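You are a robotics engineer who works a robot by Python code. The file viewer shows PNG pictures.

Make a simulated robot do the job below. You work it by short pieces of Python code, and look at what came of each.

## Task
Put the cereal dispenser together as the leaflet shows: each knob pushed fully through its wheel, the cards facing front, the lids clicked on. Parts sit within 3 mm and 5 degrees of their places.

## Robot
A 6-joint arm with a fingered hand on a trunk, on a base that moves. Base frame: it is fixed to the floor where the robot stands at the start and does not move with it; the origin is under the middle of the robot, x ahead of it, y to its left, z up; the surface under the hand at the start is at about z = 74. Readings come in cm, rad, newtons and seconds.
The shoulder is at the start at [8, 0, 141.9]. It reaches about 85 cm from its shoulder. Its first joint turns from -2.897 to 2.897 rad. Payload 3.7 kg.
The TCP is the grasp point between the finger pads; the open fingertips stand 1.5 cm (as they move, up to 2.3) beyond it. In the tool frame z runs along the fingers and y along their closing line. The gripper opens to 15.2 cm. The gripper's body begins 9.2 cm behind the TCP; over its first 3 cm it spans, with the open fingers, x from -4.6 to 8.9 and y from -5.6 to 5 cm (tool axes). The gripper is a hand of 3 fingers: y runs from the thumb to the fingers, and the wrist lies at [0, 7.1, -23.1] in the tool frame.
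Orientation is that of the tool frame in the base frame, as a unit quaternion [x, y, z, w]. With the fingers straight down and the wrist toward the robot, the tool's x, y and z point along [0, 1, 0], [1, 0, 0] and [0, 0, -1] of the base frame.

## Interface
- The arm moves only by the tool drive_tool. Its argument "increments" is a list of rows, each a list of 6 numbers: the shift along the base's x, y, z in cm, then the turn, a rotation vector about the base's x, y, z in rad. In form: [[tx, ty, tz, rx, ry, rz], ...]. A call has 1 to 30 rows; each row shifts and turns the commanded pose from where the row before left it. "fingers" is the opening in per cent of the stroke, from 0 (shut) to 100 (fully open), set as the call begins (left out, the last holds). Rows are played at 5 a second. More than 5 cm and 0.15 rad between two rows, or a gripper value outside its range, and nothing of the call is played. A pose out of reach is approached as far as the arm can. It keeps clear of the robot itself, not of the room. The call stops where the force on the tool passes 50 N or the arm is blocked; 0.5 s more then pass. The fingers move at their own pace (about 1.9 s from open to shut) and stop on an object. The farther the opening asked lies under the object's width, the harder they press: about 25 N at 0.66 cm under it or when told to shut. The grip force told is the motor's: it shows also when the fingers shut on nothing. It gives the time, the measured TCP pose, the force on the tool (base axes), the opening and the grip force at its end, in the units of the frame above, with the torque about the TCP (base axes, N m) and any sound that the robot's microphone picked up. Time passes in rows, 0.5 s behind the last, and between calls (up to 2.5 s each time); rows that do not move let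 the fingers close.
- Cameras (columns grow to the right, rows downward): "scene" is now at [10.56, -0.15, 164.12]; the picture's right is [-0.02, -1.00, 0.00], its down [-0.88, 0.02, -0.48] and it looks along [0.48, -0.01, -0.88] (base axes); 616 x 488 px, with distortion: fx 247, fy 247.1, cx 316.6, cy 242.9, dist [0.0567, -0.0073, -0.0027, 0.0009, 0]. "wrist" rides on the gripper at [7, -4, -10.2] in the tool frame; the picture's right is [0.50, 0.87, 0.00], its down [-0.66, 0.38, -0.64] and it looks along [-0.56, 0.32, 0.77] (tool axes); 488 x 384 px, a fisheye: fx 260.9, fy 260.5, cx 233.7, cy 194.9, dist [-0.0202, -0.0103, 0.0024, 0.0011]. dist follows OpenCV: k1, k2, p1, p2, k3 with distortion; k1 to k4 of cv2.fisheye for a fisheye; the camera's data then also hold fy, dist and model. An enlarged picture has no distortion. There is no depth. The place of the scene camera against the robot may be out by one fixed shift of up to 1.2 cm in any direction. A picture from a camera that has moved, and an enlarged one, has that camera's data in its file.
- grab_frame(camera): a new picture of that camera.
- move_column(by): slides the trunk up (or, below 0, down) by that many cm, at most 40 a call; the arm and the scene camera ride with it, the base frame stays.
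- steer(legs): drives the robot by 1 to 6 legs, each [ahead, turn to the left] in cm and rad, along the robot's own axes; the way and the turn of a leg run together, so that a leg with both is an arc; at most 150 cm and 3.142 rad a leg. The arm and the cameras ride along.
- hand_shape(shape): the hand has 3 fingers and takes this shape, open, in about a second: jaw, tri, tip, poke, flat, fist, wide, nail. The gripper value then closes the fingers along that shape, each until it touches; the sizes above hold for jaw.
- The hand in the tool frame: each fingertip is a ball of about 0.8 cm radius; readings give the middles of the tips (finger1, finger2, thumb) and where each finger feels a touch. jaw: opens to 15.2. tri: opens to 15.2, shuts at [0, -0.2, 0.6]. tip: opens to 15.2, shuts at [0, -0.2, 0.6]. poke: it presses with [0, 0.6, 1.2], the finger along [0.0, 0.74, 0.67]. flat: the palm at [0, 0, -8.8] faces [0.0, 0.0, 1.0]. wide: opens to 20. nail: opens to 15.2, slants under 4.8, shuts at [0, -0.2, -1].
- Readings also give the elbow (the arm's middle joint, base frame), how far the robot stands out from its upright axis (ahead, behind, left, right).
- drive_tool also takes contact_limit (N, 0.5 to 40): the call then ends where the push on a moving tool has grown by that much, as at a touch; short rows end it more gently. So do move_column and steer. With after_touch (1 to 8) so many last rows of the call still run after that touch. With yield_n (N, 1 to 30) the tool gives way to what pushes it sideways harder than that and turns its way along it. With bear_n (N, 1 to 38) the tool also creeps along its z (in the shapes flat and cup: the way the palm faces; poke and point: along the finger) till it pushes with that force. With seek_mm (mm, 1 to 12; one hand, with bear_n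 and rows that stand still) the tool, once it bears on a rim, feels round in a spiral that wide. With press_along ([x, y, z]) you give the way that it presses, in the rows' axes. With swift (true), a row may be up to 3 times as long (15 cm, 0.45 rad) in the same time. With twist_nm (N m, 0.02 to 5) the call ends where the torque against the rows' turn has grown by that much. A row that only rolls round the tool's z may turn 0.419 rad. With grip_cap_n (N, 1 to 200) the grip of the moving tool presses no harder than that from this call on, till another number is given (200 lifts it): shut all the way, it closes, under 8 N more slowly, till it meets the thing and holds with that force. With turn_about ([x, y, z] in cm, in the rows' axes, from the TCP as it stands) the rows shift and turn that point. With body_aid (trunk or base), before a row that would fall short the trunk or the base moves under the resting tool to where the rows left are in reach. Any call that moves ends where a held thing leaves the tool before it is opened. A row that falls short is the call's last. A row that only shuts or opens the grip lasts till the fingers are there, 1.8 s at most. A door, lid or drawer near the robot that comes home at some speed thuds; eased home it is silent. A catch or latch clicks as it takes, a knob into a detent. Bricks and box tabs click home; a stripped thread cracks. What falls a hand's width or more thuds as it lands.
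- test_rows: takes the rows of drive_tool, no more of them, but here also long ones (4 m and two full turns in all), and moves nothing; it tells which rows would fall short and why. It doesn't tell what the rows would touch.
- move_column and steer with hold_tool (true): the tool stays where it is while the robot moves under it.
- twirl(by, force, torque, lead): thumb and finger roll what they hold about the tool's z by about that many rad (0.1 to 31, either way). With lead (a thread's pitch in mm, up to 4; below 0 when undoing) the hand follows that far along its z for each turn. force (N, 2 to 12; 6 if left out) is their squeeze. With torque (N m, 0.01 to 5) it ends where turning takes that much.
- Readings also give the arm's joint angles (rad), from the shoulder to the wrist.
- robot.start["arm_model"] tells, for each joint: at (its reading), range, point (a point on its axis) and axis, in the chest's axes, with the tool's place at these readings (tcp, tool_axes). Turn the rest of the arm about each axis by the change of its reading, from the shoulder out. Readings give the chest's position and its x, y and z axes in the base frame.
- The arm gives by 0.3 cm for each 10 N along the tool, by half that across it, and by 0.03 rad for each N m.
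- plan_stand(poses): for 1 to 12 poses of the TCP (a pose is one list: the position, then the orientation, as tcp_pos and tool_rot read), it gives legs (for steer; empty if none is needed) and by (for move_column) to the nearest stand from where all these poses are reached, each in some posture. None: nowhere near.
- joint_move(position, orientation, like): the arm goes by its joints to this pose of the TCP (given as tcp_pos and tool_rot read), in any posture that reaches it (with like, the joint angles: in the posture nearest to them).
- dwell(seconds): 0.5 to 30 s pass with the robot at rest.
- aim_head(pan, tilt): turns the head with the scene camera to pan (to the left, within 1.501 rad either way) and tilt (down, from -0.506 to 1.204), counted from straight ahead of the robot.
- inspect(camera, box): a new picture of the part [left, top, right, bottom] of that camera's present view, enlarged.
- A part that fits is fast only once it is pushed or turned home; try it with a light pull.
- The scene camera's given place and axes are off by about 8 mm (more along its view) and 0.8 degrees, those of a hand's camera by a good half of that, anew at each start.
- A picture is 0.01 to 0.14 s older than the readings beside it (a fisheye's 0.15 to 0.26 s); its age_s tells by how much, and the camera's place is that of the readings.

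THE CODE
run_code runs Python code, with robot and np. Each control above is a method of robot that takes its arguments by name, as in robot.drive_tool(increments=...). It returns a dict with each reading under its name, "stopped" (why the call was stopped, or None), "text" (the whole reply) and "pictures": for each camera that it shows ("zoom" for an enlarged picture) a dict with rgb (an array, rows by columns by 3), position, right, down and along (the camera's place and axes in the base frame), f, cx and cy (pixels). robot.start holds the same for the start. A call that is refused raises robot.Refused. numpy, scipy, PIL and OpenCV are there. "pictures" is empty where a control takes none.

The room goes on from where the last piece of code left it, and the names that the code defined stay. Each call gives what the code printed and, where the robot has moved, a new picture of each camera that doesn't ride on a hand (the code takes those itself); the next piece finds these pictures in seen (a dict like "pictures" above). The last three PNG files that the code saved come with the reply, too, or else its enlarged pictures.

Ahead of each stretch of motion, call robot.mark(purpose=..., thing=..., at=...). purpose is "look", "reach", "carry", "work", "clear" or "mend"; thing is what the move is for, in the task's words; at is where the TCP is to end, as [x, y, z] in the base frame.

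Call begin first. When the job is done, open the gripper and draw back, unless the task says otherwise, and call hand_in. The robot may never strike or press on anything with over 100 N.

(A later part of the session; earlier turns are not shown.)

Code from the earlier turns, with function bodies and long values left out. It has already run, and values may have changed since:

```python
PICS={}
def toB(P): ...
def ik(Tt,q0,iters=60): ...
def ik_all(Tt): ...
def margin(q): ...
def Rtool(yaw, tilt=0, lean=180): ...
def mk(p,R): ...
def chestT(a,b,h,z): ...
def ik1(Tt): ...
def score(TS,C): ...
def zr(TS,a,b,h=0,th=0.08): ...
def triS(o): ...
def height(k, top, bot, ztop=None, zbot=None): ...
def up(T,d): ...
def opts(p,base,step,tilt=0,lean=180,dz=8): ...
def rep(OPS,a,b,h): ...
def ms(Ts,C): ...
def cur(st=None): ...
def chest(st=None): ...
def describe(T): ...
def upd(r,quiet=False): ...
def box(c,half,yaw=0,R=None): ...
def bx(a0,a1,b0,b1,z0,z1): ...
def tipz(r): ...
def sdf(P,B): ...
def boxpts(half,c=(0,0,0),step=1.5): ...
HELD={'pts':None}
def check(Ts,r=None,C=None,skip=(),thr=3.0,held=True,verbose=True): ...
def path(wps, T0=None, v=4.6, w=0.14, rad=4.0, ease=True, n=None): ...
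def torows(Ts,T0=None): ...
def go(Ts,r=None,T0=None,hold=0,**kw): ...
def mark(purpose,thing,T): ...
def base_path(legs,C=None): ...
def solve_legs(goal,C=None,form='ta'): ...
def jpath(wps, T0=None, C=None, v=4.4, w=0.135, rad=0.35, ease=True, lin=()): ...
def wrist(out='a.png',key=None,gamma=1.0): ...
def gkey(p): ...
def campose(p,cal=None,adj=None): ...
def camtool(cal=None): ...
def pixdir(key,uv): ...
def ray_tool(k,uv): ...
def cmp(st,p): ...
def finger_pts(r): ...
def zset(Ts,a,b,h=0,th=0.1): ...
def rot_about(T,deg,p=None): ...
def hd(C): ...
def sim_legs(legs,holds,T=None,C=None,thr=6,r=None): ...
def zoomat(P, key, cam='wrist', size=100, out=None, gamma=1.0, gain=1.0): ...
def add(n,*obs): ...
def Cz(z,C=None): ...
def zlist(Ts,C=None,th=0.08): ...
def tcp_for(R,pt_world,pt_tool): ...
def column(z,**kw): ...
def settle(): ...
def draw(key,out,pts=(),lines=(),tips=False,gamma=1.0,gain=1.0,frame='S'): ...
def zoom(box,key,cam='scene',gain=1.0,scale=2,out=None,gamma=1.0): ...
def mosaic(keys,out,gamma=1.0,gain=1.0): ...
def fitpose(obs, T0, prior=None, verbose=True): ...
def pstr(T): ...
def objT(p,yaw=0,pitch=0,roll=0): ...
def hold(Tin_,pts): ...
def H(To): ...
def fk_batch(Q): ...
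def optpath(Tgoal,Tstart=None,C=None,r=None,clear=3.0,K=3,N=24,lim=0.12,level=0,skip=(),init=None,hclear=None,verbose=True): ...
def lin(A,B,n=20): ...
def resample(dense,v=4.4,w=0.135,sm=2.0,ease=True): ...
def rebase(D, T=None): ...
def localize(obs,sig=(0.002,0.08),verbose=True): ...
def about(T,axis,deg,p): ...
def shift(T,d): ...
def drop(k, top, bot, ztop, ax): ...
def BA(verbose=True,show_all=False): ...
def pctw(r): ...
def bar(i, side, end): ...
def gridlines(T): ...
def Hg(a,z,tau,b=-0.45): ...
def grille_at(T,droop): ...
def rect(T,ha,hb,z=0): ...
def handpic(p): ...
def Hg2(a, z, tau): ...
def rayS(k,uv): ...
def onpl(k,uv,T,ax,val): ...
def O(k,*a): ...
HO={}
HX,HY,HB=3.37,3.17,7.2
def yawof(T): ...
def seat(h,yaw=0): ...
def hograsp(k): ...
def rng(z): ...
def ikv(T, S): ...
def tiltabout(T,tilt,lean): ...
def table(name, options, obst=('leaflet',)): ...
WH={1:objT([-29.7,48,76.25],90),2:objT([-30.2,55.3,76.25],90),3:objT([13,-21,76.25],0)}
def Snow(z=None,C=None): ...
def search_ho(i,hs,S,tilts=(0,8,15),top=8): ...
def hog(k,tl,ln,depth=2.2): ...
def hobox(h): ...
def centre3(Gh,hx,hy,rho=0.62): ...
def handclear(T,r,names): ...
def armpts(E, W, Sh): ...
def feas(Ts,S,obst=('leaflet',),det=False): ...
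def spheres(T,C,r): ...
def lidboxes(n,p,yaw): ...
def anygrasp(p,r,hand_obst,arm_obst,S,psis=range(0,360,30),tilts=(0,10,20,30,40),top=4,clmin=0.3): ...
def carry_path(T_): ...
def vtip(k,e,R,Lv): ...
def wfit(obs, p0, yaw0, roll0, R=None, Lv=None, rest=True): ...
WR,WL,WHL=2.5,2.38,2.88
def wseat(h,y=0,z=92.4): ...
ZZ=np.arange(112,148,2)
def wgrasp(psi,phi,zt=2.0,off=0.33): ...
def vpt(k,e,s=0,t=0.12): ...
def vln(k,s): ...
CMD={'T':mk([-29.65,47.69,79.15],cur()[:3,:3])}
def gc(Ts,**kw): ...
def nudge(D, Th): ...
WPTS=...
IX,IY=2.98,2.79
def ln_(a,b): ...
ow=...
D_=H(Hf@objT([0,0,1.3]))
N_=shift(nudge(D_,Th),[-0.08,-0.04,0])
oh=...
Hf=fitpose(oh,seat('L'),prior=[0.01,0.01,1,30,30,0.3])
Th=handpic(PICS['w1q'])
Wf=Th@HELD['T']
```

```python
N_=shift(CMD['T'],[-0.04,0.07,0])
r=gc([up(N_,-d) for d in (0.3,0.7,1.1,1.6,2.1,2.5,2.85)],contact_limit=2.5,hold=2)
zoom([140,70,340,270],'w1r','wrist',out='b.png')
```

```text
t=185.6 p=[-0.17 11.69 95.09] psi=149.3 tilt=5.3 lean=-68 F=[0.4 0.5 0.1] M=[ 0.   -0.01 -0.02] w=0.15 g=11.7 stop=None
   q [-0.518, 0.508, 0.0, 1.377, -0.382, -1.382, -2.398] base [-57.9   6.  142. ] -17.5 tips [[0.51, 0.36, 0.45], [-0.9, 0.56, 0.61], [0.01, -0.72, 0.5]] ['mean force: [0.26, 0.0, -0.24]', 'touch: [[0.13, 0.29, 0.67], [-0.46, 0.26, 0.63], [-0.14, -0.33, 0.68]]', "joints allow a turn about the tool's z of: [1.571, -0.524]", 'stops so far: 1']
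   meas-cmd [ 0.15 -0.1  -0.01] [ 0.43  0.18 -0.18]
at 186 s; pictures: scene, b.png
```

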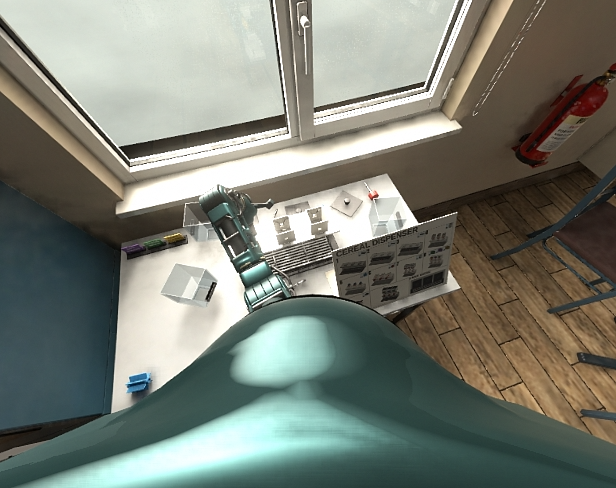

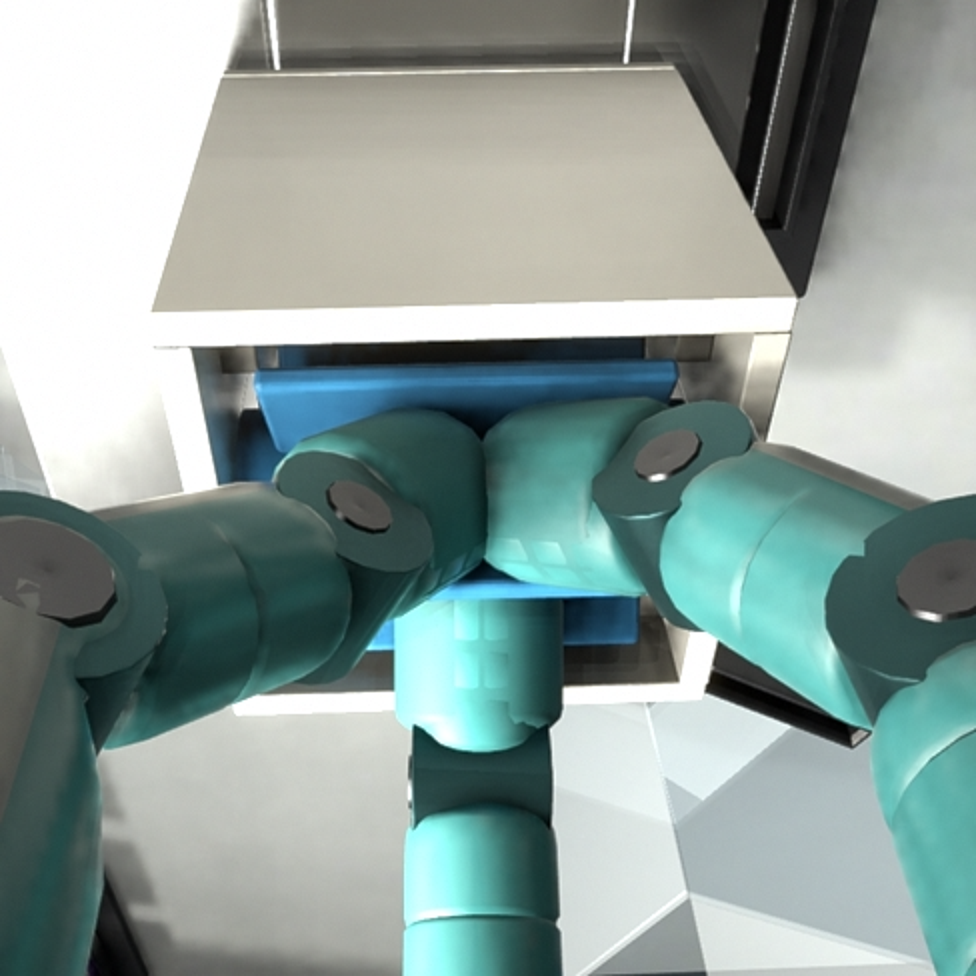

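```python
T_=CMD['T']; HELD['pts']=None
mark('clear','wheel',up(T_,5))
r=gc([T_,T_,up(T_,1),up(T_,3),up(T_,4.6),up(T_,5)],r=1.45,hold=2)
p=wrist('a.png')
zoom([160,50,320,210],'w1s','wrist',out='b.png',gamma=0.8)
zoomat([-0.3,12,92],'w1ss','scene',size=40,out='c.png',gamma=0.8)
```

```text
t=188.2 p=[-0.28 11.8  99.98] psi=149.3 tilt=5.1 lean=-69 F=[ 0.1  0.3 -0.1] M=[ 0.01 -0.05  0.  ] w=1.21 g=0.0 stop=None
   q [-0.518, 0.546, 0.0, 1.503, -0.377, -1.536, -2.459] base [-57.9   6.  142. ] -17.5 tips [[1.36, 0.72, 0.71], [-1.28, 0.82, 0.57], [-0.08, -1.45, 0.6]] ['mean force: [0.27, 0.02, -0.05]', "joints allow a turn about the tool's z of: [1.047, -0.524]", 'stops so far: 1']
   meas-cmd [ 0.03  0.01 -0.12] [ 0.34  0.11 -0.18]
at 188 s; pictures: scene, a.png, b.png, c.png
```

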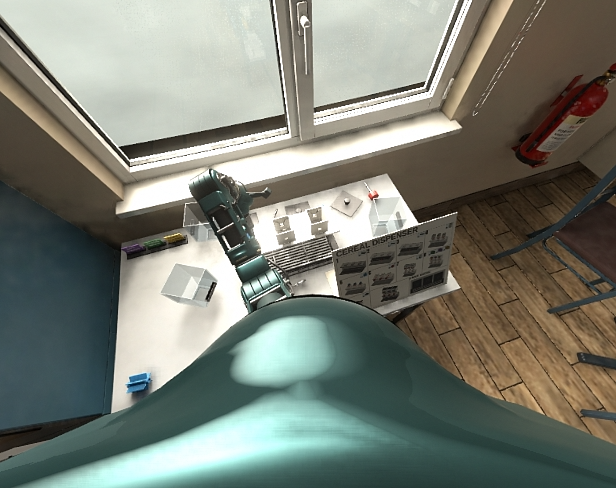

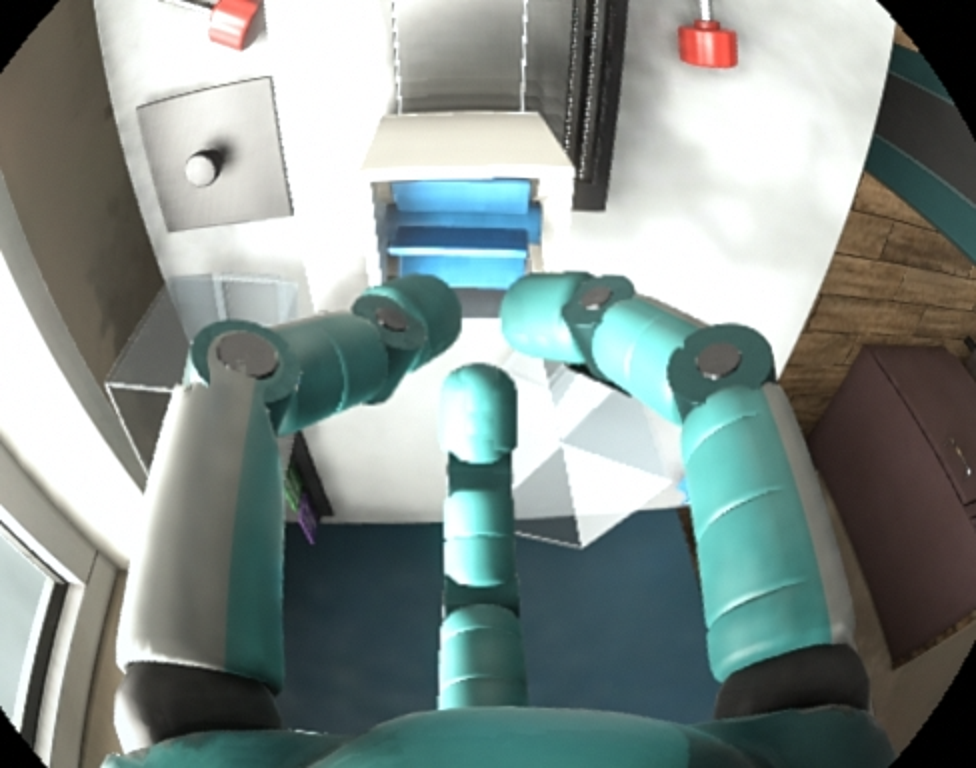

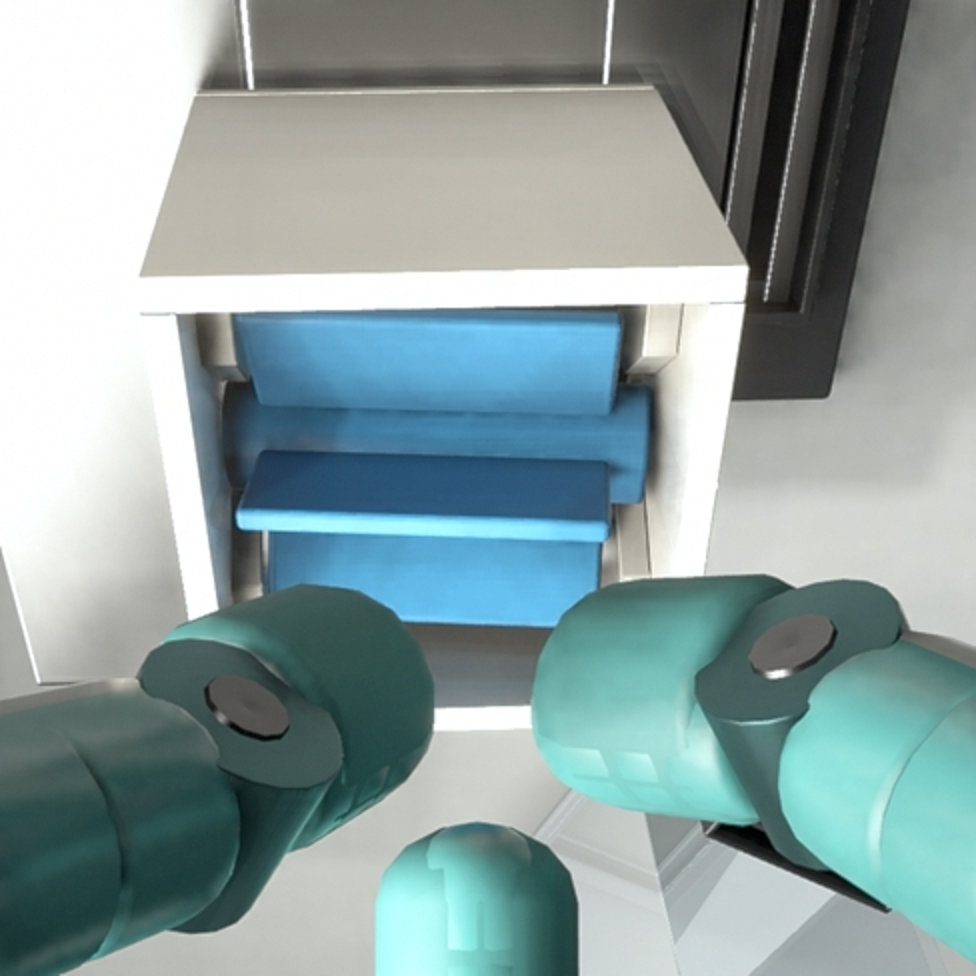

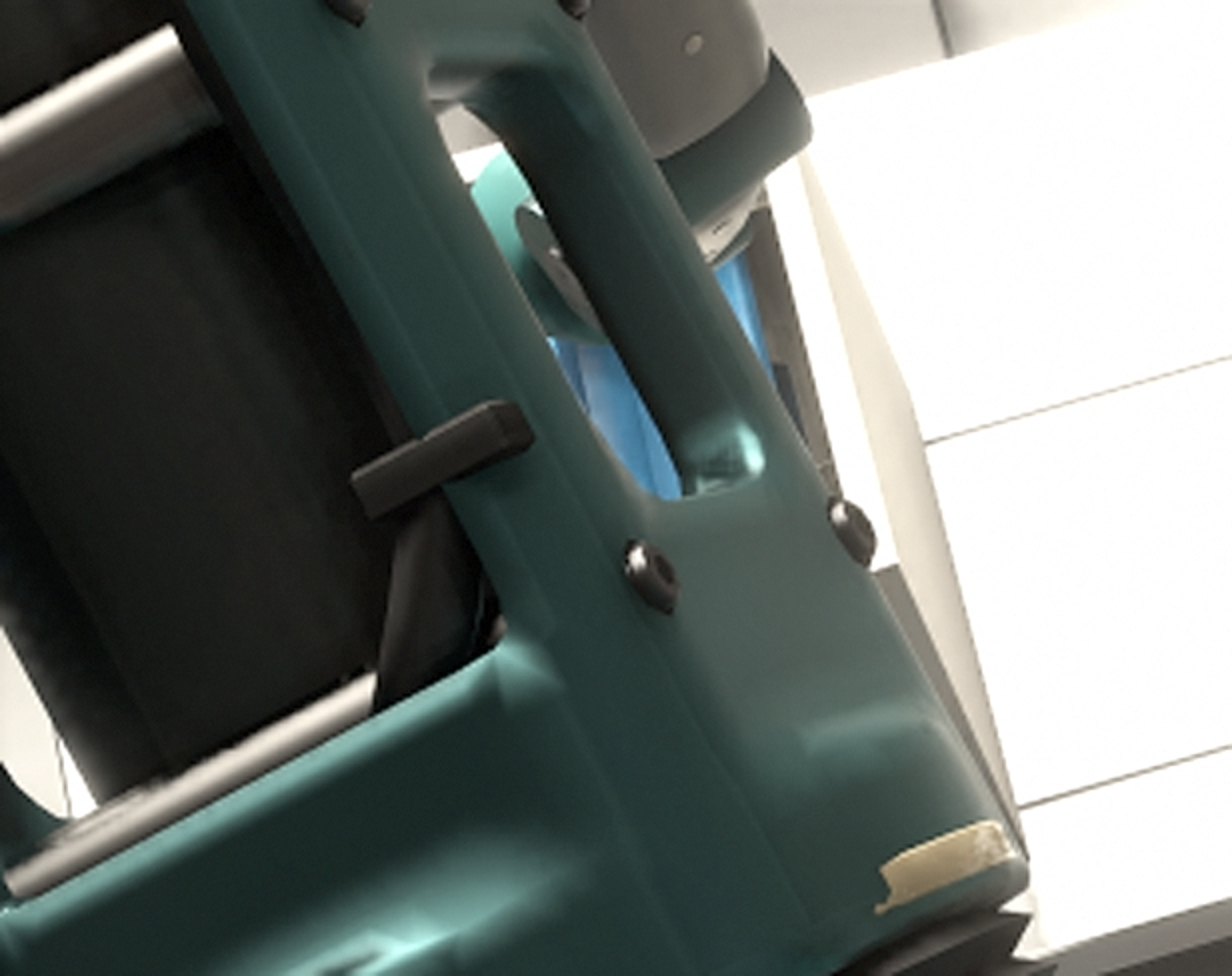

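```python
oh=O('w1s',((140,276),[HX,-HY,0]),((748,266),[-HX,-HY,0]),((176,313),[IX,-IY,0]),((686,303),[-IX,-IY,0]),((196,92),[HX,-HY,-HB]),((651,87),[-HX,-HY,-HB]),((480,707),ln_([-2,IY,0],[2,IY,0])),((480,729),ln_([-2,HY,0],[2,HY,0])))
Hf=fitpose(oh,seat('L'),prior=[0.01,0.01,1,30,30,0.3])
def vroot(k,e,s,t=0.12,rh=0.8):
    th=np.radians(60*k); return [e*WL,rh*np.sin(th)+s*t*np.cos(th),rh*np.cos(th)-s*t*np.sin(th)]
ow=O('w1s',((237,519),vpt(0,1)),((611,529),vpt(0,-1)),((420,514),vln(0,-1)),((420,536),vln(0,1)),((262,450),vroot(0,1,-1)),((606,462),vroot(0,-1,-1)),((258,405),vroot(-1,1,1)),((612,415),vroot(-1,-1,1)),((620,321),vpt(-1,-1,1)),((500,626),vln(1,-1)))
Wf=fitpose(ow,Hf@objT([0,0,-4])); rel=np.linalg.inv(Hf)@Wf; print(pstr(rel),[(rel@[e*WHL,0,0,1])[:3].round(2) for e in (-1,1)])
```

```text
fit p=[-0.24 12.09 94.25] yaw=-0.24 pitch=0.35 roll=0.28 res [5.2, 8.6, 1.4, 14.7, 1.9, 2.1, 2.6, 3.4] sd deg [0.16 0.18 0.18] cm [0.01 0.02 0.04]
fit p=[-0.29 12.07 91.86] yaw=0.48 pitch=6.90 roll=2.86 res [1.4, 1.2, 0.8, 3.7, 3.8, 3.5, 1.9, 0.6, 3.6, 2.0] sd deg [0.57 0.68 0.39] cm [0.02 0.04 0.06]
p=[-0.04 -0.03 -2.39] yaw=0.69 pitch=6.55 roll=2.57 [array([-2.9 , -0.06, -2.06]), array([ 2.82,  0.01, -2.72])]
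at 188 s; pictures: none, as the robot has not moved
```

```python
obs=O('ho3g',((168,337),[-HX,-HY,0]),((722,367),[-HX,HY,0]),((210,817),[HX,-HY,0]),((636,860),[HX,HY,0]),((294,194),[-HX,-HY,-HB]),((712,210),[-HX,HY,-HB]))
Hg_=fitpose(obs,HO[3])
print('inner',onpl('ho3g',(230,797),Hg_,2,0),onpl('ho3g',(613,835),Hg_,2,0))
a=[onpl('ho3g',uv,Hg_,0,2.98) for uv in[(328,753),(540,773)]]; print('top at wall',a)
print('top front',[onpl('ho3g',uv,Hg_,2,a[0][2]) for uv in[(328,731),(540,751)]])
for x in (2.48,2.57): print(x,[onpl('ho3g',uv,Hg_,0,x) for uv in[(410,629),(508,636),(388,697),(497,707)]])
print('hole',[onpl('ho3g',uv,Hg_,0,2.98) for uv in[(424,661),(487,665),(419,692),(482,696)]])
p=zoom([195,85,275,150],'w1t','wrist',out='b.png',gamma=0.7)
Ls=[((Wf@[*vpt(k,-1,s),1])[:3],(Wf@[*vpt(k,1,s),1])[:3],(255,0,0)) for k in(-1,0,1) for s in(-1,1)]
for x in (-2.48,2.48): Ls+=[((Hf@[x,s*1.58,-1.45,1])[:3],(Hf@[x,s*2.79,-1.45,1])[:3]) for s in(-1,1)]
draw('w1t','b.png',lines=Ls,gamma=0.7)
```

```text
fit p=[ -2.56 -27.68  84.13] yaw=29.55 pitch=-0.11 roll=0.02 res [0.6, 0.3, 1.4, 1.1, 0.5, 0.5] sd deg [0.21 0.19 0.16] cm [0.02 0.01 0.04]
inner [ 2.98 -2.82  0.  ] [2.98 2.78 0.  ]
top at wall [array([ 2.98, -1.62, -1.44]), array([ 2.98,  1.64, -1.43])]
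top front [array([ 2.59, -1.61, -1.44]), array([ 2.6 ,  1.6 , -1.44])]
2.48 [array([ 2.48, -0.83, -4.7 ]), array([ 2.48,  0.81, -4.73]), array([ 2.48, -0.84, -2.41]), array([ 2.48,  0.86, -2.39])]
2.57 [array([ 2.57, -0.85, -4.87]), array([ 2.57,  0.8 , -4.91]), array([ 2.57, -0.87, -2.56]), array([ 2.57,  0.85, -2.55])]
hole [array([ 2.98, -0.56, -4.57]), array([ 2.98,  0.51, -4.61]), array([ 2.98, -0.5 , -3.52]), array([ 2.98,  0.53, -3.57])]
at 188 s; pictures: b.png
```

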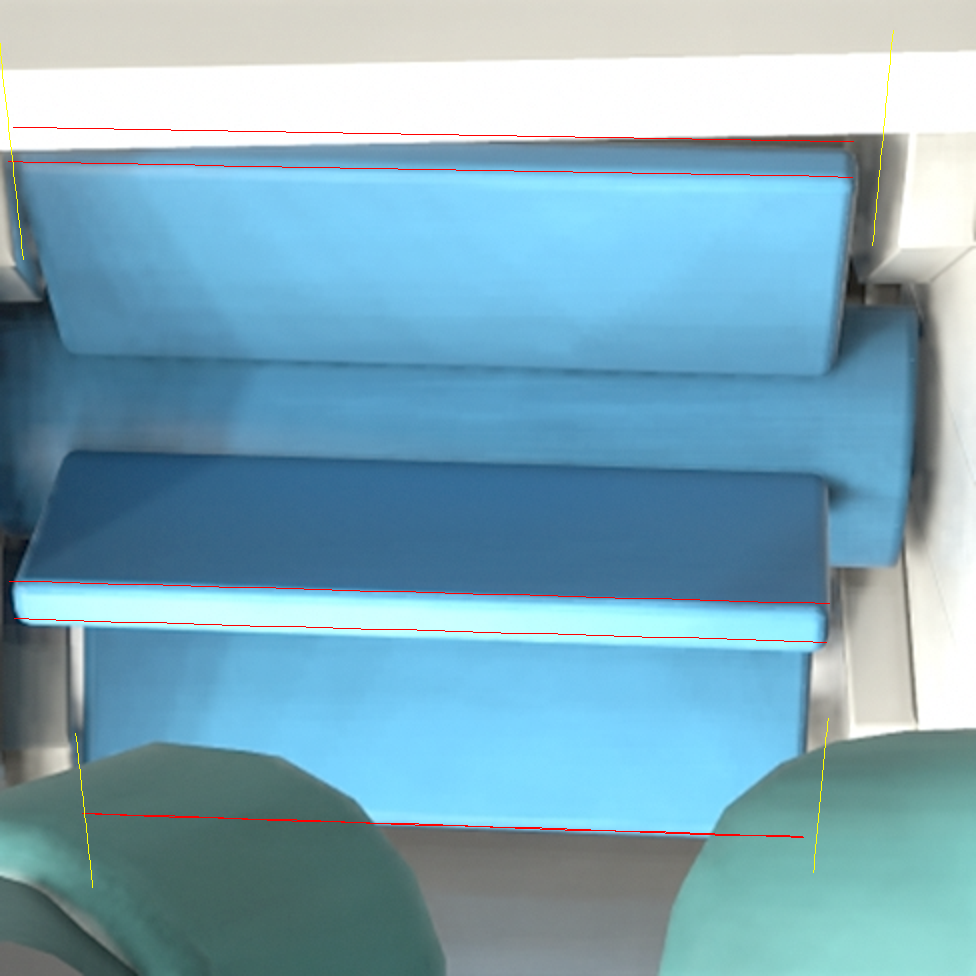

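```python
def walls(Hf):
    return [box((Hf@[x,y,-3.6,1])[:3],h,R=Hf[:3,:3]) for x,y,h in[(3.175,0,[0.195,HY,3.6]),(-3.175,0,[0.195,HY,3.6]),(0,2.98,[HX,0.19,3.6]),(0,-2.98,[HX,0.19,3.6])]]
def wallclear(T,r,Hf):
    S,N=spheres(T,None,r); S=np.r_[S[:27],(S[:26]+S[1:27])[[i for i in range(26) if i%9!=8]]/2]
    return [round(float((sdf(S[:,:3],B)-S[:,3]).min()),2) for B in walls(Hf)]
Hl=objT([*Hf[:2,3],94.31],yawof(Hf))
for zt in (0.05,-0.2,-0.4,-0.6):
    print(zt,[wallclear(Hl@mk([-0.05,-0.48,zt+0.6],Rtool(150)),r_,Hl) for r_ in (0.85,1.45)])
Th=handpic(PICS['w1s']); print(describe(Th),pstr(Hf),describe(CMD['T']))
print(wallclear(up(Th,-4.9),0.85,Hl),wallclear(up(Th,-4.9),1.45,Hl))
```

```text
0.05 [[0.66, 0.6, 0.61, 0.71], [0.4, 0.34, 0.34, 0.51]]
-0.2 [[0.47, 0.4, 0.42, 0.57], [0.22, 0.15, 0.14, 0.38]]
-0.4 [[0.33, 0.26, 0.28, 0.44], [0.09, 0.01, 0.01, 0.27]]
-0.6 [[0.22, 0.13, 0.16, 0.34], [-0.07, -0.13, -0.15, 0.16]]
p=[ -0.4   11.57 100.2 ] psi=149.4 tilt=5.2 lean=-69 p=[-0.24 12.09 94.25] yaw=-0.24 pitch=0.35 roll=0.28 p=[ -0.32  11.79 100.1 ] psi=149.5 tilt=4.9 lean=-68
[0.86, 0.77, 1.08, 0.79] [0.6, 0.48, 0.78, 0.58]
at 188 s; pictures: none, as the robot has not moved
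```

```python
Hl=objT([*Hf[:2,3],94.27],yawof(Hf))
D_=Hl@mk([-0.05,-0.48,0.27],Rtool(150)); N_=nudge(D_,Th); print(describe(N_))
mark('mend','wheel',N_)
Ts=path([up(N_,2.0),up(N_,0.8)],T0=CMD['T'],v=1.2,rad=0.5,ease=False)+[up(N_,0.4),up(N_,0.15),N_]
r=gc(Ts,contact_limit=2.5,hold=2)
zoom([140,70,340,270],'w1u','wrist',out='b.png',gamma=0.8)
```

```text
p=[-0.2  11.82 94.44] psi=149.8 tilt=1.0 lean=105
t=191.3 p=[-0.17 11.75 94.4 ] psi=149.8 tilt=0.3 lean=-168 F=[-0.2 -1.1  0.1] M=[ 0.02  0.01 -0.01] w=1.21 g=0.0 stop=None
   q [-0.564, 0.49, 0.0, 1.365, -0.485, -1.344, -2.367] base [-57.9   6.  142. ] -17.5 tips [[1.36, 0.72, 0.71], [-1.28, 0.82, 0.57], [-0.08, -1.45, 0.6]] ['mean force: [-0.28, -0.25, 0.09]', "joints allow a turn about the tool's z of: [1.571, -0.524]", 'stops so far: 1']
   meas-cmd [ 0.03 -0.07 -0.04] [ 0.44 -0.15 -0.07]
at 191 s; pictures: scene, b.png
```

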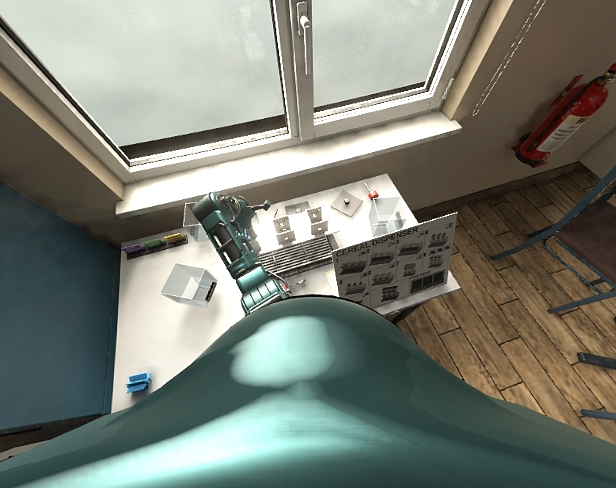

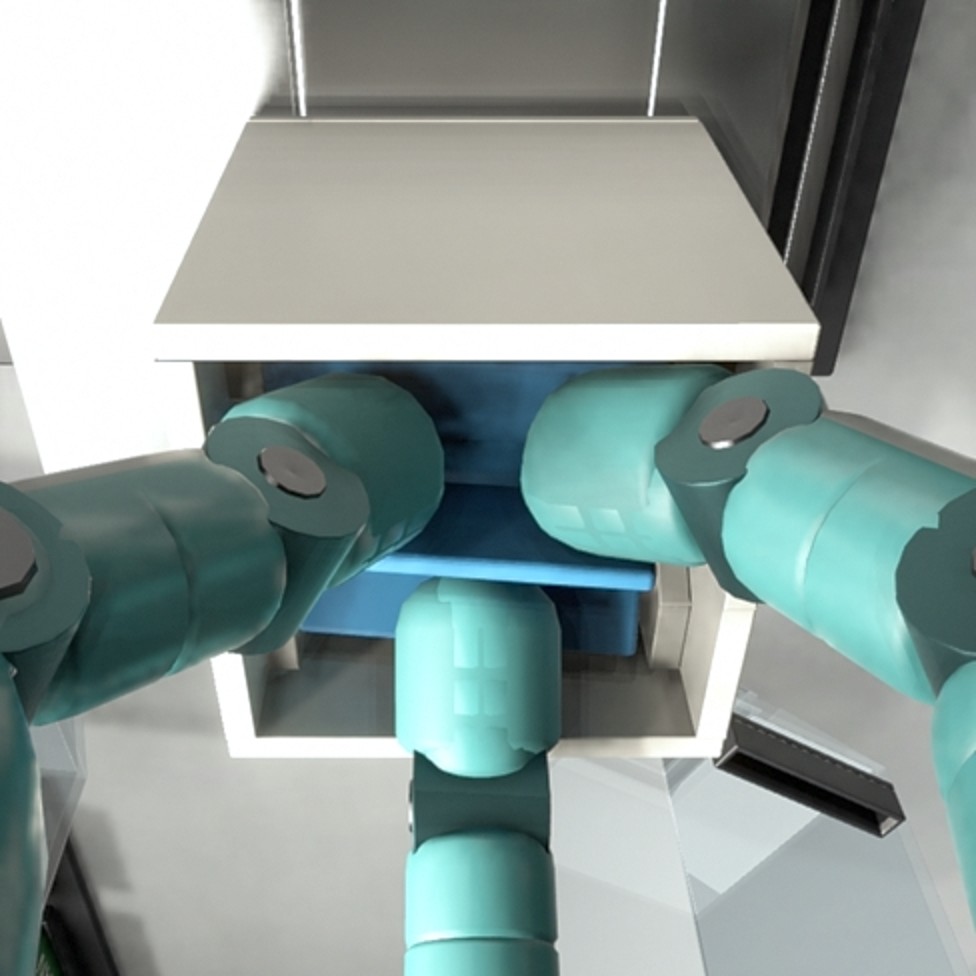

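```python
oh=O('w1u',((155,323),[HX,-HY,0]),((820,324),[-HX,-HY,0]),((193,361),[IX,-IY,0]),((230,757),[HX,HY,0]),((722,757),[-HX,HY,0]),((257,738),[IX,IY,0]),((695,738),[-IX,IY,0]),((248,118),[HX,-HY,-HB]),((696,117),[-HX,-HY,-HB]))
Hf=fitpose(oh,seat('L')); Th=handpic(PICS['w1u']); print('hand in housing',(np.linalg.inv(Hf)@Th)[:3,3])
ow=O('w1u',((655,577),vpt(0,-1)),((500,560),vln(0,-1)),((500,582),vln(0,1)),((390,574),vln(0,1)),((637,654),vpt(1,-1,-1)),((330,636),vln(1,-1)),((480,485),(vroot(0,-1,-1),vroot(0,1,-1))))
for z in (-2.4,-2.7):
    Wf=fitpose(ow,Hf@objT([0,0,z],0,6.5,2.5),prior=[.1,.1,.02,1,1,0.02]); print(pstr(np.linalg.inv(Hf)@Wf))
r=gc([CMD['T']]*4,fingers=0)
zoom([140,70,340,270],'w1v','wrist',out='b.png',gamma=0.8)
```

```text
fit p=[-0.24 12.09 94.41] yaw=-0.26 pitch=-0.25 roll=0.34 res [4.0, 0.6, 3.3, 1.6, 1.8, 0.5, 1.2, 1.4, 1.1] sd deg [0.16 0.19 0.14] cm [0.01 0.02 0.02]
hand in housing [-0.001 -0.399  0.095]
fit p=[-0.15 12.01 92.01] yaw=0.85 pitch=5.94 roll=1.86 res [1.4, 2.2, 3.1, 0.6, 0.7, 0.8, 0.3] sd deg [0.56 0.75 0.56] cm [0.03 0.03 0.02]
p=[ 0.08 -0.1  -2.4 ] yaw=1.08 pitch=6.20 roll=1.52
fit p=[-0.22 12.26 91.72] yaw=0.77 pitch=5.88 roll=2.26 res [1.2, 2.2, 3.6, 1.1, 1.3, 0.2, 2.5] sd deg [0.57 0.77 0.56] cm [0.03 0.03 0.02]
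p=[ 0.01  0.15 -2.7 ] yaw=1.00 pitch=6.14 roll=1.92
t=192.5 p=[-0.17 11.77 94.4 ] psi=149.8 tilt=0.3 lean=-142 F=[-0.2  1.7 -0.8] M=[-0.    0.01 -0.01] w=0.26 g=11.8 stop=None
   q [-0.564, 0.49, 0.0, 1.365, -0.487, -1.344, -2.367] base [-57.9   6.1 142. ] -17.5 tips [[0.63, 0.44, 0.52], [-0.99, 0.56, 0.64], [0.03, -0.73, 0.56]] ['mean force: [0.04, -0.06, 0.05]', 'touch: [[0.17, 0.32, 0.48], [-0.51, 0.28, 0.55], [-0.05, -0.38, 0.5]]', "joints allow a turn about the tool's z of: [1.571, -0.524]", 'stops so far: 1']
   meas-cmd [ 0.03 -0.05 -0.04] [ 0.6  -0.17 -0.07]
at 193 s; pictures: scene, b.png
```

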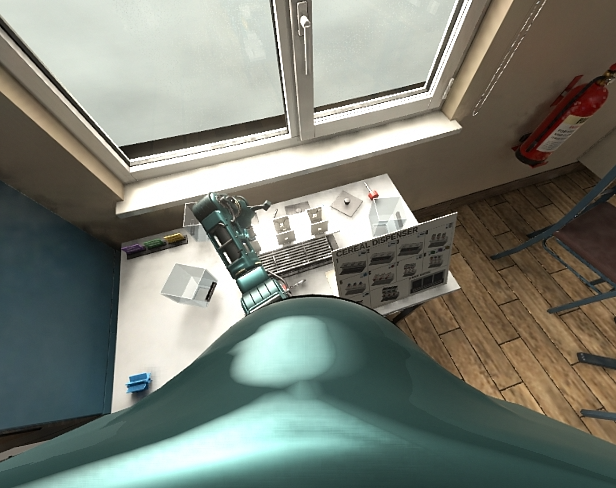

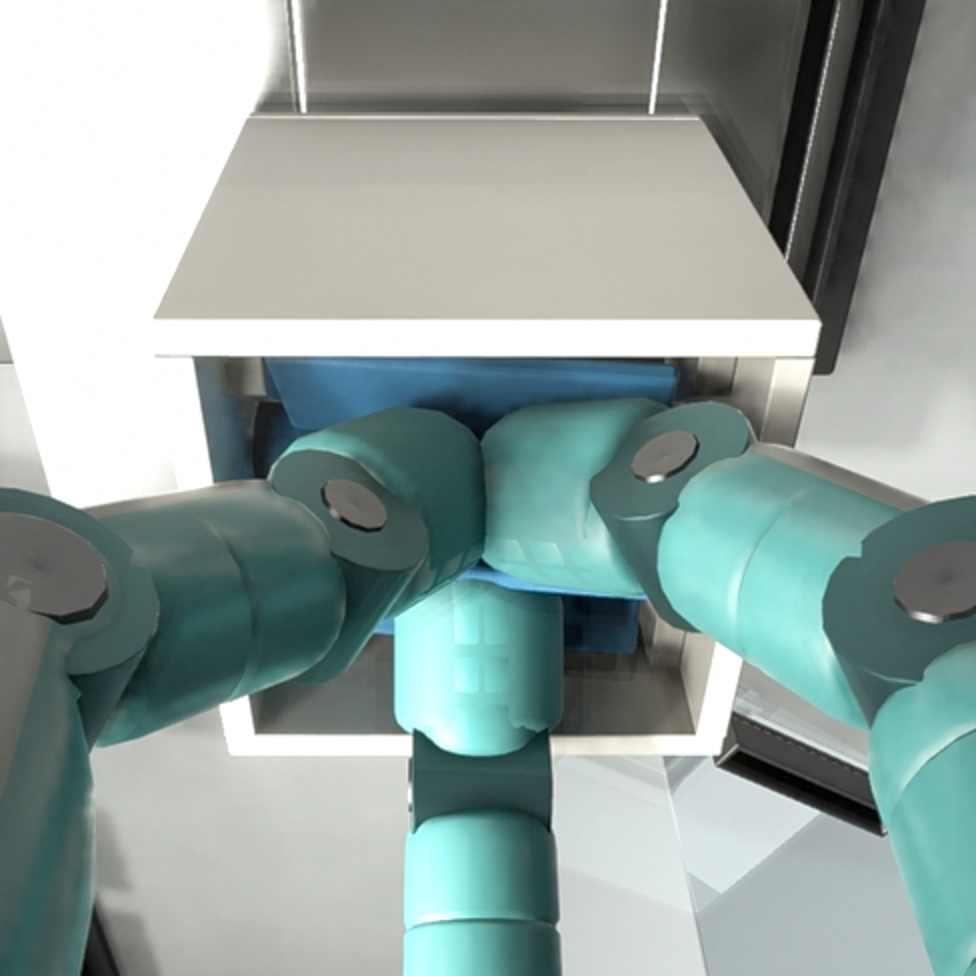

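```python
T_=CMD['T']; piv=T_[:3,3]+[0.03,0.35,-2.6]
R1=shift(about(T_,np.array([0,1.,0]),-2.5,piv),[0.02,0,0.2]); R2=shift(about(T_,np.array([0,1.,0]),-4.5,piv),[0.03,0,0.2]); R3=up(R2,-0.2)
r=gc([up(T_,0.12),R1,R2,up(R2,-0.1),R3],contact_limit=4,hold=2)
zoom([140,70,340,270],'w1x','wrist',out='b.png',gamma=0.8)
```

```text
t=194.1 p=[-0.25 11.69 94.52] psi=149.8 tilt=4.5 lean=-179 F=[-0.6  0.2 -0.8] M=[ 0.04 -0.02 -0.02] w=0.25 g=12.0 stop=None
   q [-0.574, 0.435, 0.0, 1.443, -0.518, -1.3, -2.339] base [-57.9   6.  142. ] -17.5 tips [[0.64, 0.29, 0.48], [-0.99, 0.56, 0.64], [0.03, -0.73, 0.56]] ['mean force: [-0.44, -0.09, -0.07]', 'touch: [[0.22, 0.33, 0.48], [-0.51, 0.28, 0.67], -]', "joints allow a turn about the tool's z of: [5.411, -0.524]", 'stops so far: 1']
   meas-cmd [ 0.13 -0.14  0.09] [0.44 0.11 0.01]
at 194 s; pictures: scene, b.png
```

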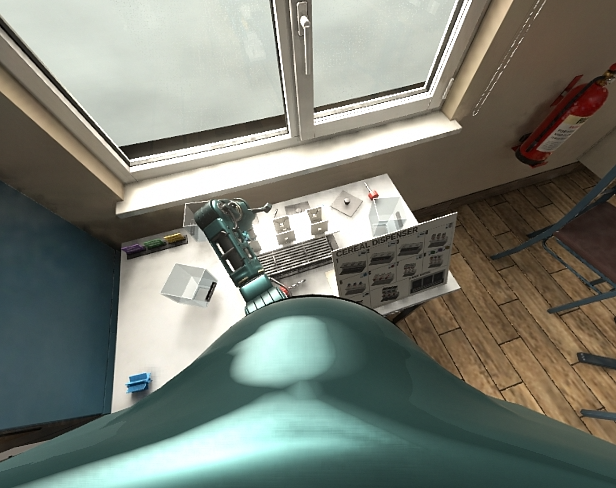

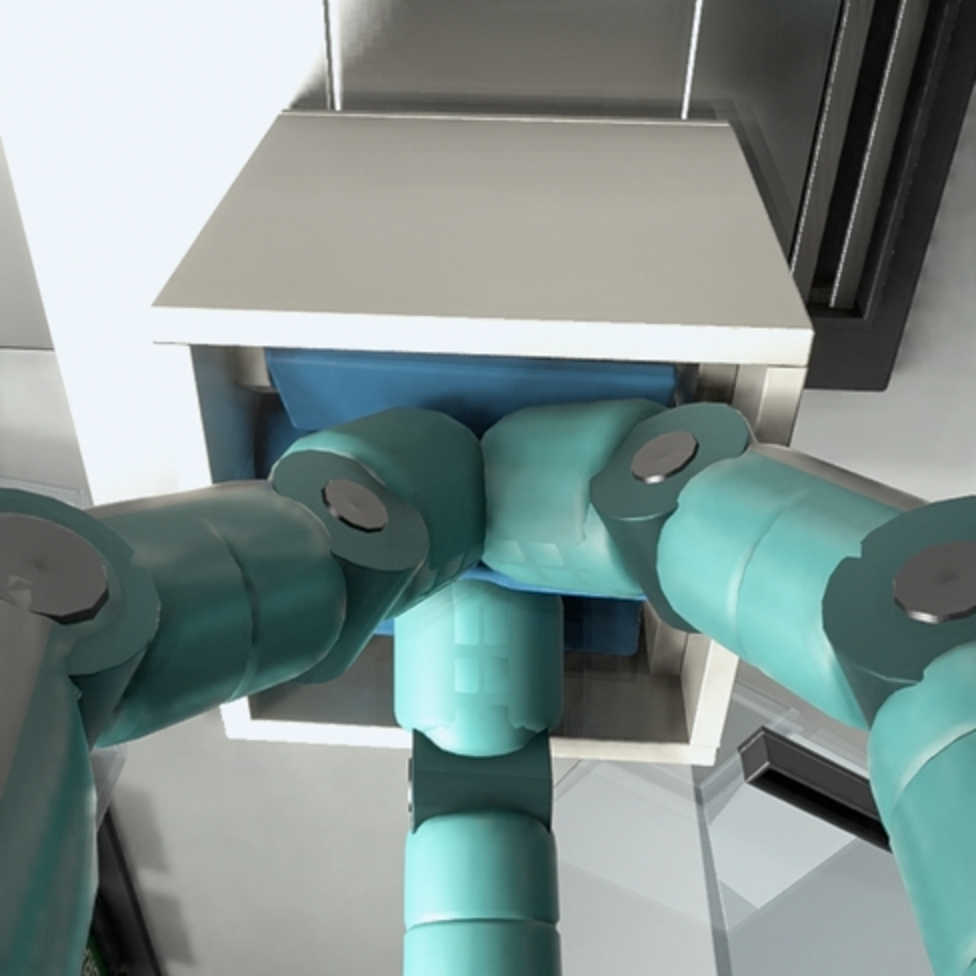

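```python
T_=shift(CMD['T'],[-0.03,0.05,0])
r=gc([up(T_,-0.12),up(T_,-0.25)],contact_limit=3)
T_=CMD['T']
r=gc([T_,T_,up(T_,1),up(T_,3),up(T_,4.8),up(T_,5.4)],r=1.25,hold=2)
zoom([160,50,320,210],'w1y','wrist',out='b.png',gamma=0.8)
```

```text
t=194.8 p=[-0.15 11.78 94.2 ] psi=149.8 tilt=4.5 lean=-179 F=[-0.7  0.4  0.2] M=[ 0.06 -0.01  0.  ] w=0.25 g=12.4 stop=None
   q [-0.576, 0.433, 0.0, 1.435, -0.52, -1.293, -2.334] base [-57.9   6.1 142. ] -17.5 tips [[0.64, 0.29, 0.48], [-0.99, 0.56, 0.64], [0.03, -0.73, 0.56]] ['touch: [[0.21, 0.24, 0.51], [-0.43, 0.25, 0.6], [-0.02, -0.3, 0.49]]', "joints allow a turn about the tool's z of: [2.793, -0.524]", 'stops so far: 1']
   meas-cmd [ 0.26 -0.09  0.02] [0.44 0.11 0.01]
t=197.0 p=[-0.33 11.83 99.55] psi=149.8 tilt=4.5 lean=-179 F=[-0.2  0.4  0.7] M=[-0.03 -0.01  0.02] w=0.97 g=0.1 stop=None
   q [-0.578, 0.473, 0.0, 1.578, -0.503, -1.454, -2.423] base [-57.9   6.  142. ] -17.5 tips [[1.23, 0.71, 0.6], [-1.06, 0.58, 0.46], [0.0, -1.25, 0.57]] ['mean force: [-0.11, -0.35, 0.34]', "joints allow a turn about the tool's z of: [1.047, -0.524]", 'stops so far: 1']
   meas-cmd [ 0.07 -0.05 -0.03] [0.44 0.11 0.01]
at 197 s; pictures: scene, b.png
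```

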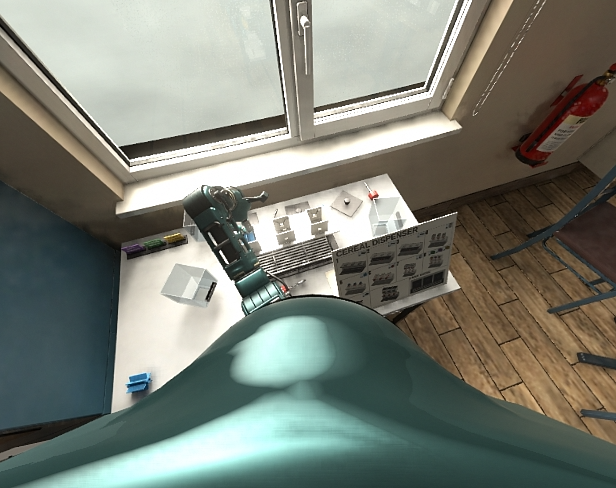

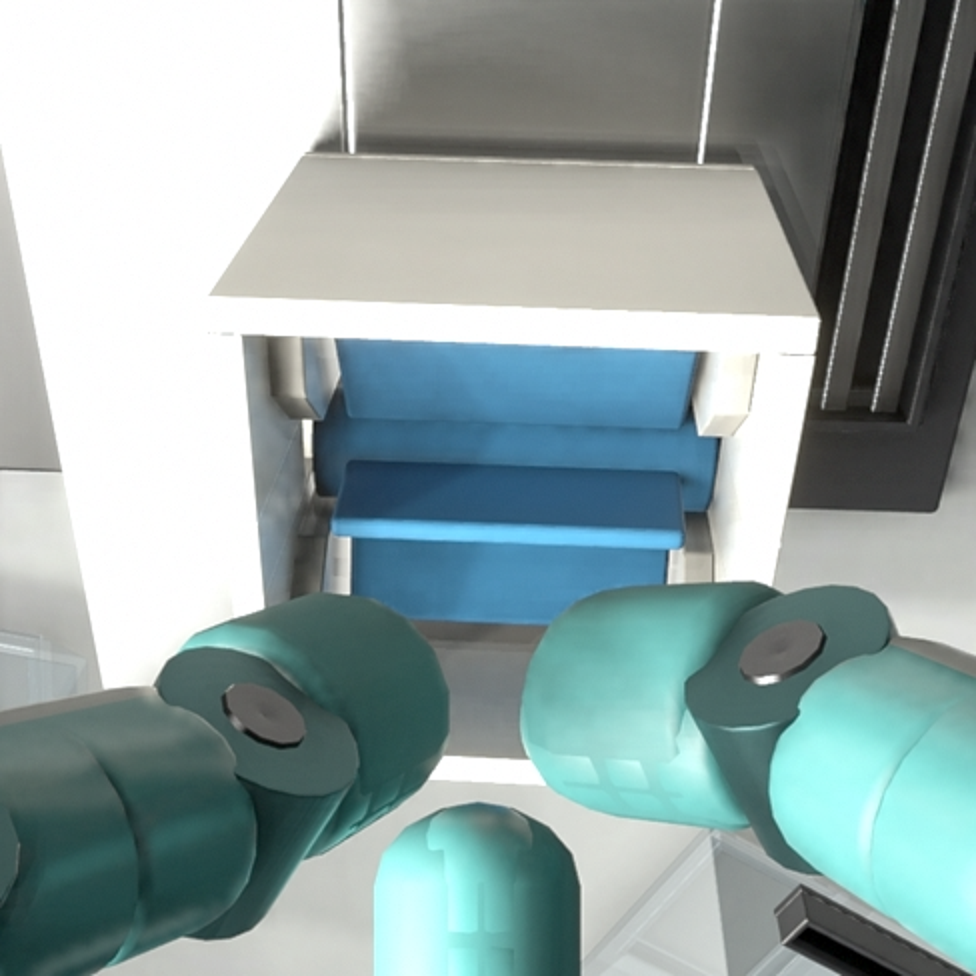

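```python
oh=O('w1y',((210,295),[HX,-HY,0]),((820,319),[-HX,-HY,0]),((243,334),[IX,-IY,0]),((814,354),[-HX,-IY,0]),((305,153),[HX,-HY,-HB]),((752,165),[-HX,-HY,-HB]),((480,757),ln_([-2,IY,0],[2,IY,0])),((480,782),ln_([-2,HY,0],[2,HY,0])),((261,600),ln_([IX,-2,0],[IX,2,0])),((775,580),ln_([-HX,-2,0],[-HX,2,0])))
Hf=fitpose(oh,seat('L'),prior=[0.01,0.01,1,30,30,0.3])
ow=O('w1y',((331,525),vpt(0,1)),((685,538),vpt(0,-1)),((500,522),vln(0,-1)),((500,541),vln(0,1)),((347,461),vroot(0,1,-1)),((680,472),vroot(0,-1,-1)),((348,417),vroot(-1,1,1)),((684,429),vroot(-1,-1,1)),((480,622),vln(1,-1)))
Wf=fitpose(ow,Hf@objT([0,0,-4])); rel=np.linalg.inv(Hf)@Wf; print(pstr(rel),[(rel@[e*WHL,0,0,1])[:3].round(2) for e in (-1,1)])
Wf=fitpose(ow,Hf@objT([0,0,-4.1]),prior=[1,.01,.01,.1,.02,.02]); print(pstr(np.linalg.inv(Hf)@Wf))
Gw=wgrasp(150,0,2.15); A=WH[2]@Gw; B=wseat('M',z=92)@Gw
print([(int(z),round(float(x),2),round(float(y),2)) for z,x,y in zip(ZZ,feas([up(A,5),A],Snow(ZZ))[0],feas([up(B,6),B],Snow(ZZ))[0]) if z>=126])
```

```text
fit p=[-0.39 11.97 94.5 ] yaw=-1.00 pitch=-0.26 roll=0.24 res [4.0, 1.0, 1.4, 0.7, 1.1, 1.7, 1.1, 1.3, 4.1, 2.3] sd deg [0.16 0.18 0.16] cm [0.01 0.01 0.03]
fit p=[-0.44 12.03 90.46] yaw=-0.36 pitch=0.24 roll=-2.56 res [0.3, 0.4, 1.1, 1.5, 0.2, 0.6, 0.5, 0.6, 0.3] sd deg [0.63 0.83 0.49] cm [0.02 0.04 0.08]
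p=[-0.07  0.05 -4.05] yaw=0.64 pitch=0.51 roll=-2.80 [array([-2.95,  0.01, -4.02]), array([ 2.81,  0.08, -4.07])]
fit p=[-0.43 12.02 90.42] yaw=-0.67 pitch=-0.28 roll=-3.43 res [0.8, 1.0, 1.5, 1.2, 1.6, 0.5, 1.0, 1.6, 2.3] sd deg [0.52 0.44 0.31] cm [0.01 0.01 0.02]
p=[-0.05  0.03 -4.08] yaw=0.33 pitch=-0.02 roll=-3.68
[(126, 0.17, 0.11), (128, 0.18, 0.16), (130, 0.2, 0.19), (132, 0.22, 0.21), (134, 0.24, 0.22), (136, 0.15, 0.24), (138, 0.03, 0.26), (140, -0.09, 0.28), (142, -0.21, 0.3), (144, -0.34, 0.32), (146, -0.47, 0.34)]
at 197 s; pictures: none, as the robot has not moved
```

```python
WROLL={'L':-3.0}; HFIT={'L':Hf}
Ah=up(A,1.8+7.5); T_=CMD['T']
Dn=optpath(Ah,T_,r=1.7,clear=3,K=3,lim=0.1); Ts=resample(Dn); res=check(Ts,r=1.7)
if res[0]>0.05 and res[1]<0.4:
    mark('reach','wheel',A)
    r=gc(Ts,r=1.7)
    r=upd(robot.move_column(by=-7.5)); CMD['T']=up(CMD['T'],-7.5)
    r=settle(); print(describe(cur()),describe(CMD['T']))
    zoom([150,100,330,280],'w2g','wrist',out='b.png')
```

```text
n=14 min margin 0.29 at 13 q=[-1.539  0.623  0.     0.903 -0.269 -0.872 -2.716] maxjump 0.12 end q=[-1.539  0.623  0.     0.903 -0.269 -0.872 -2.716] clear: {}
t=200.4 p=[-29.68  55.16  88.87] psi=-127.8 tilt=0.5 lean=-37 F=[0.4 0.2 0. ] M=[-0.02 -0.01 -0.02] w=1.72 g=0.1 stop=None
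   q [-1.534, 0.609, 0.0, 0.935, -0.253, -0.887, -2.726] base [-57.9   6.  142. ] -17.5 tips [[1.44, 0.92, 0.65], [-1.5, 0.88, 0.59], [-0.04, -1.71, 0.52]] ["joints allow a turn about the tool's z of: [0.873, -0.175]", 'stops so far: 1']
   meas-cmd [ 0.22 -0.07  0.22] [ 0.31  0.41 -0.08]
t=201.8 p=[-29.79  55.07  81.16] psi=-127.8 tilt=0.5 lean=-37 F=[-0.4 -0.7 -1.5] M=[0.05 0.01 0.  ] w=1.72 g=0.1 stop=None
   q [-1.534, 0.611, 0.0, 0.937, -0.253, -0.892, -2.726] base [-57.9   6.1 134.5] -17.5 tips [[1.44, 0.92, 0.65], [-1.5, 0.88, 0.59], [-0.04, -1.71, 0.52]] ['stops so far: 1']
p=[-29.78  55.08  81.13] psi=-127.8 tilt=0.5 lean=-37 p=[-29.9   55.23  81.15] psi=-127.7 tilt=0.0 lean=-56
at 202 s; pictures: scene, b.png
```

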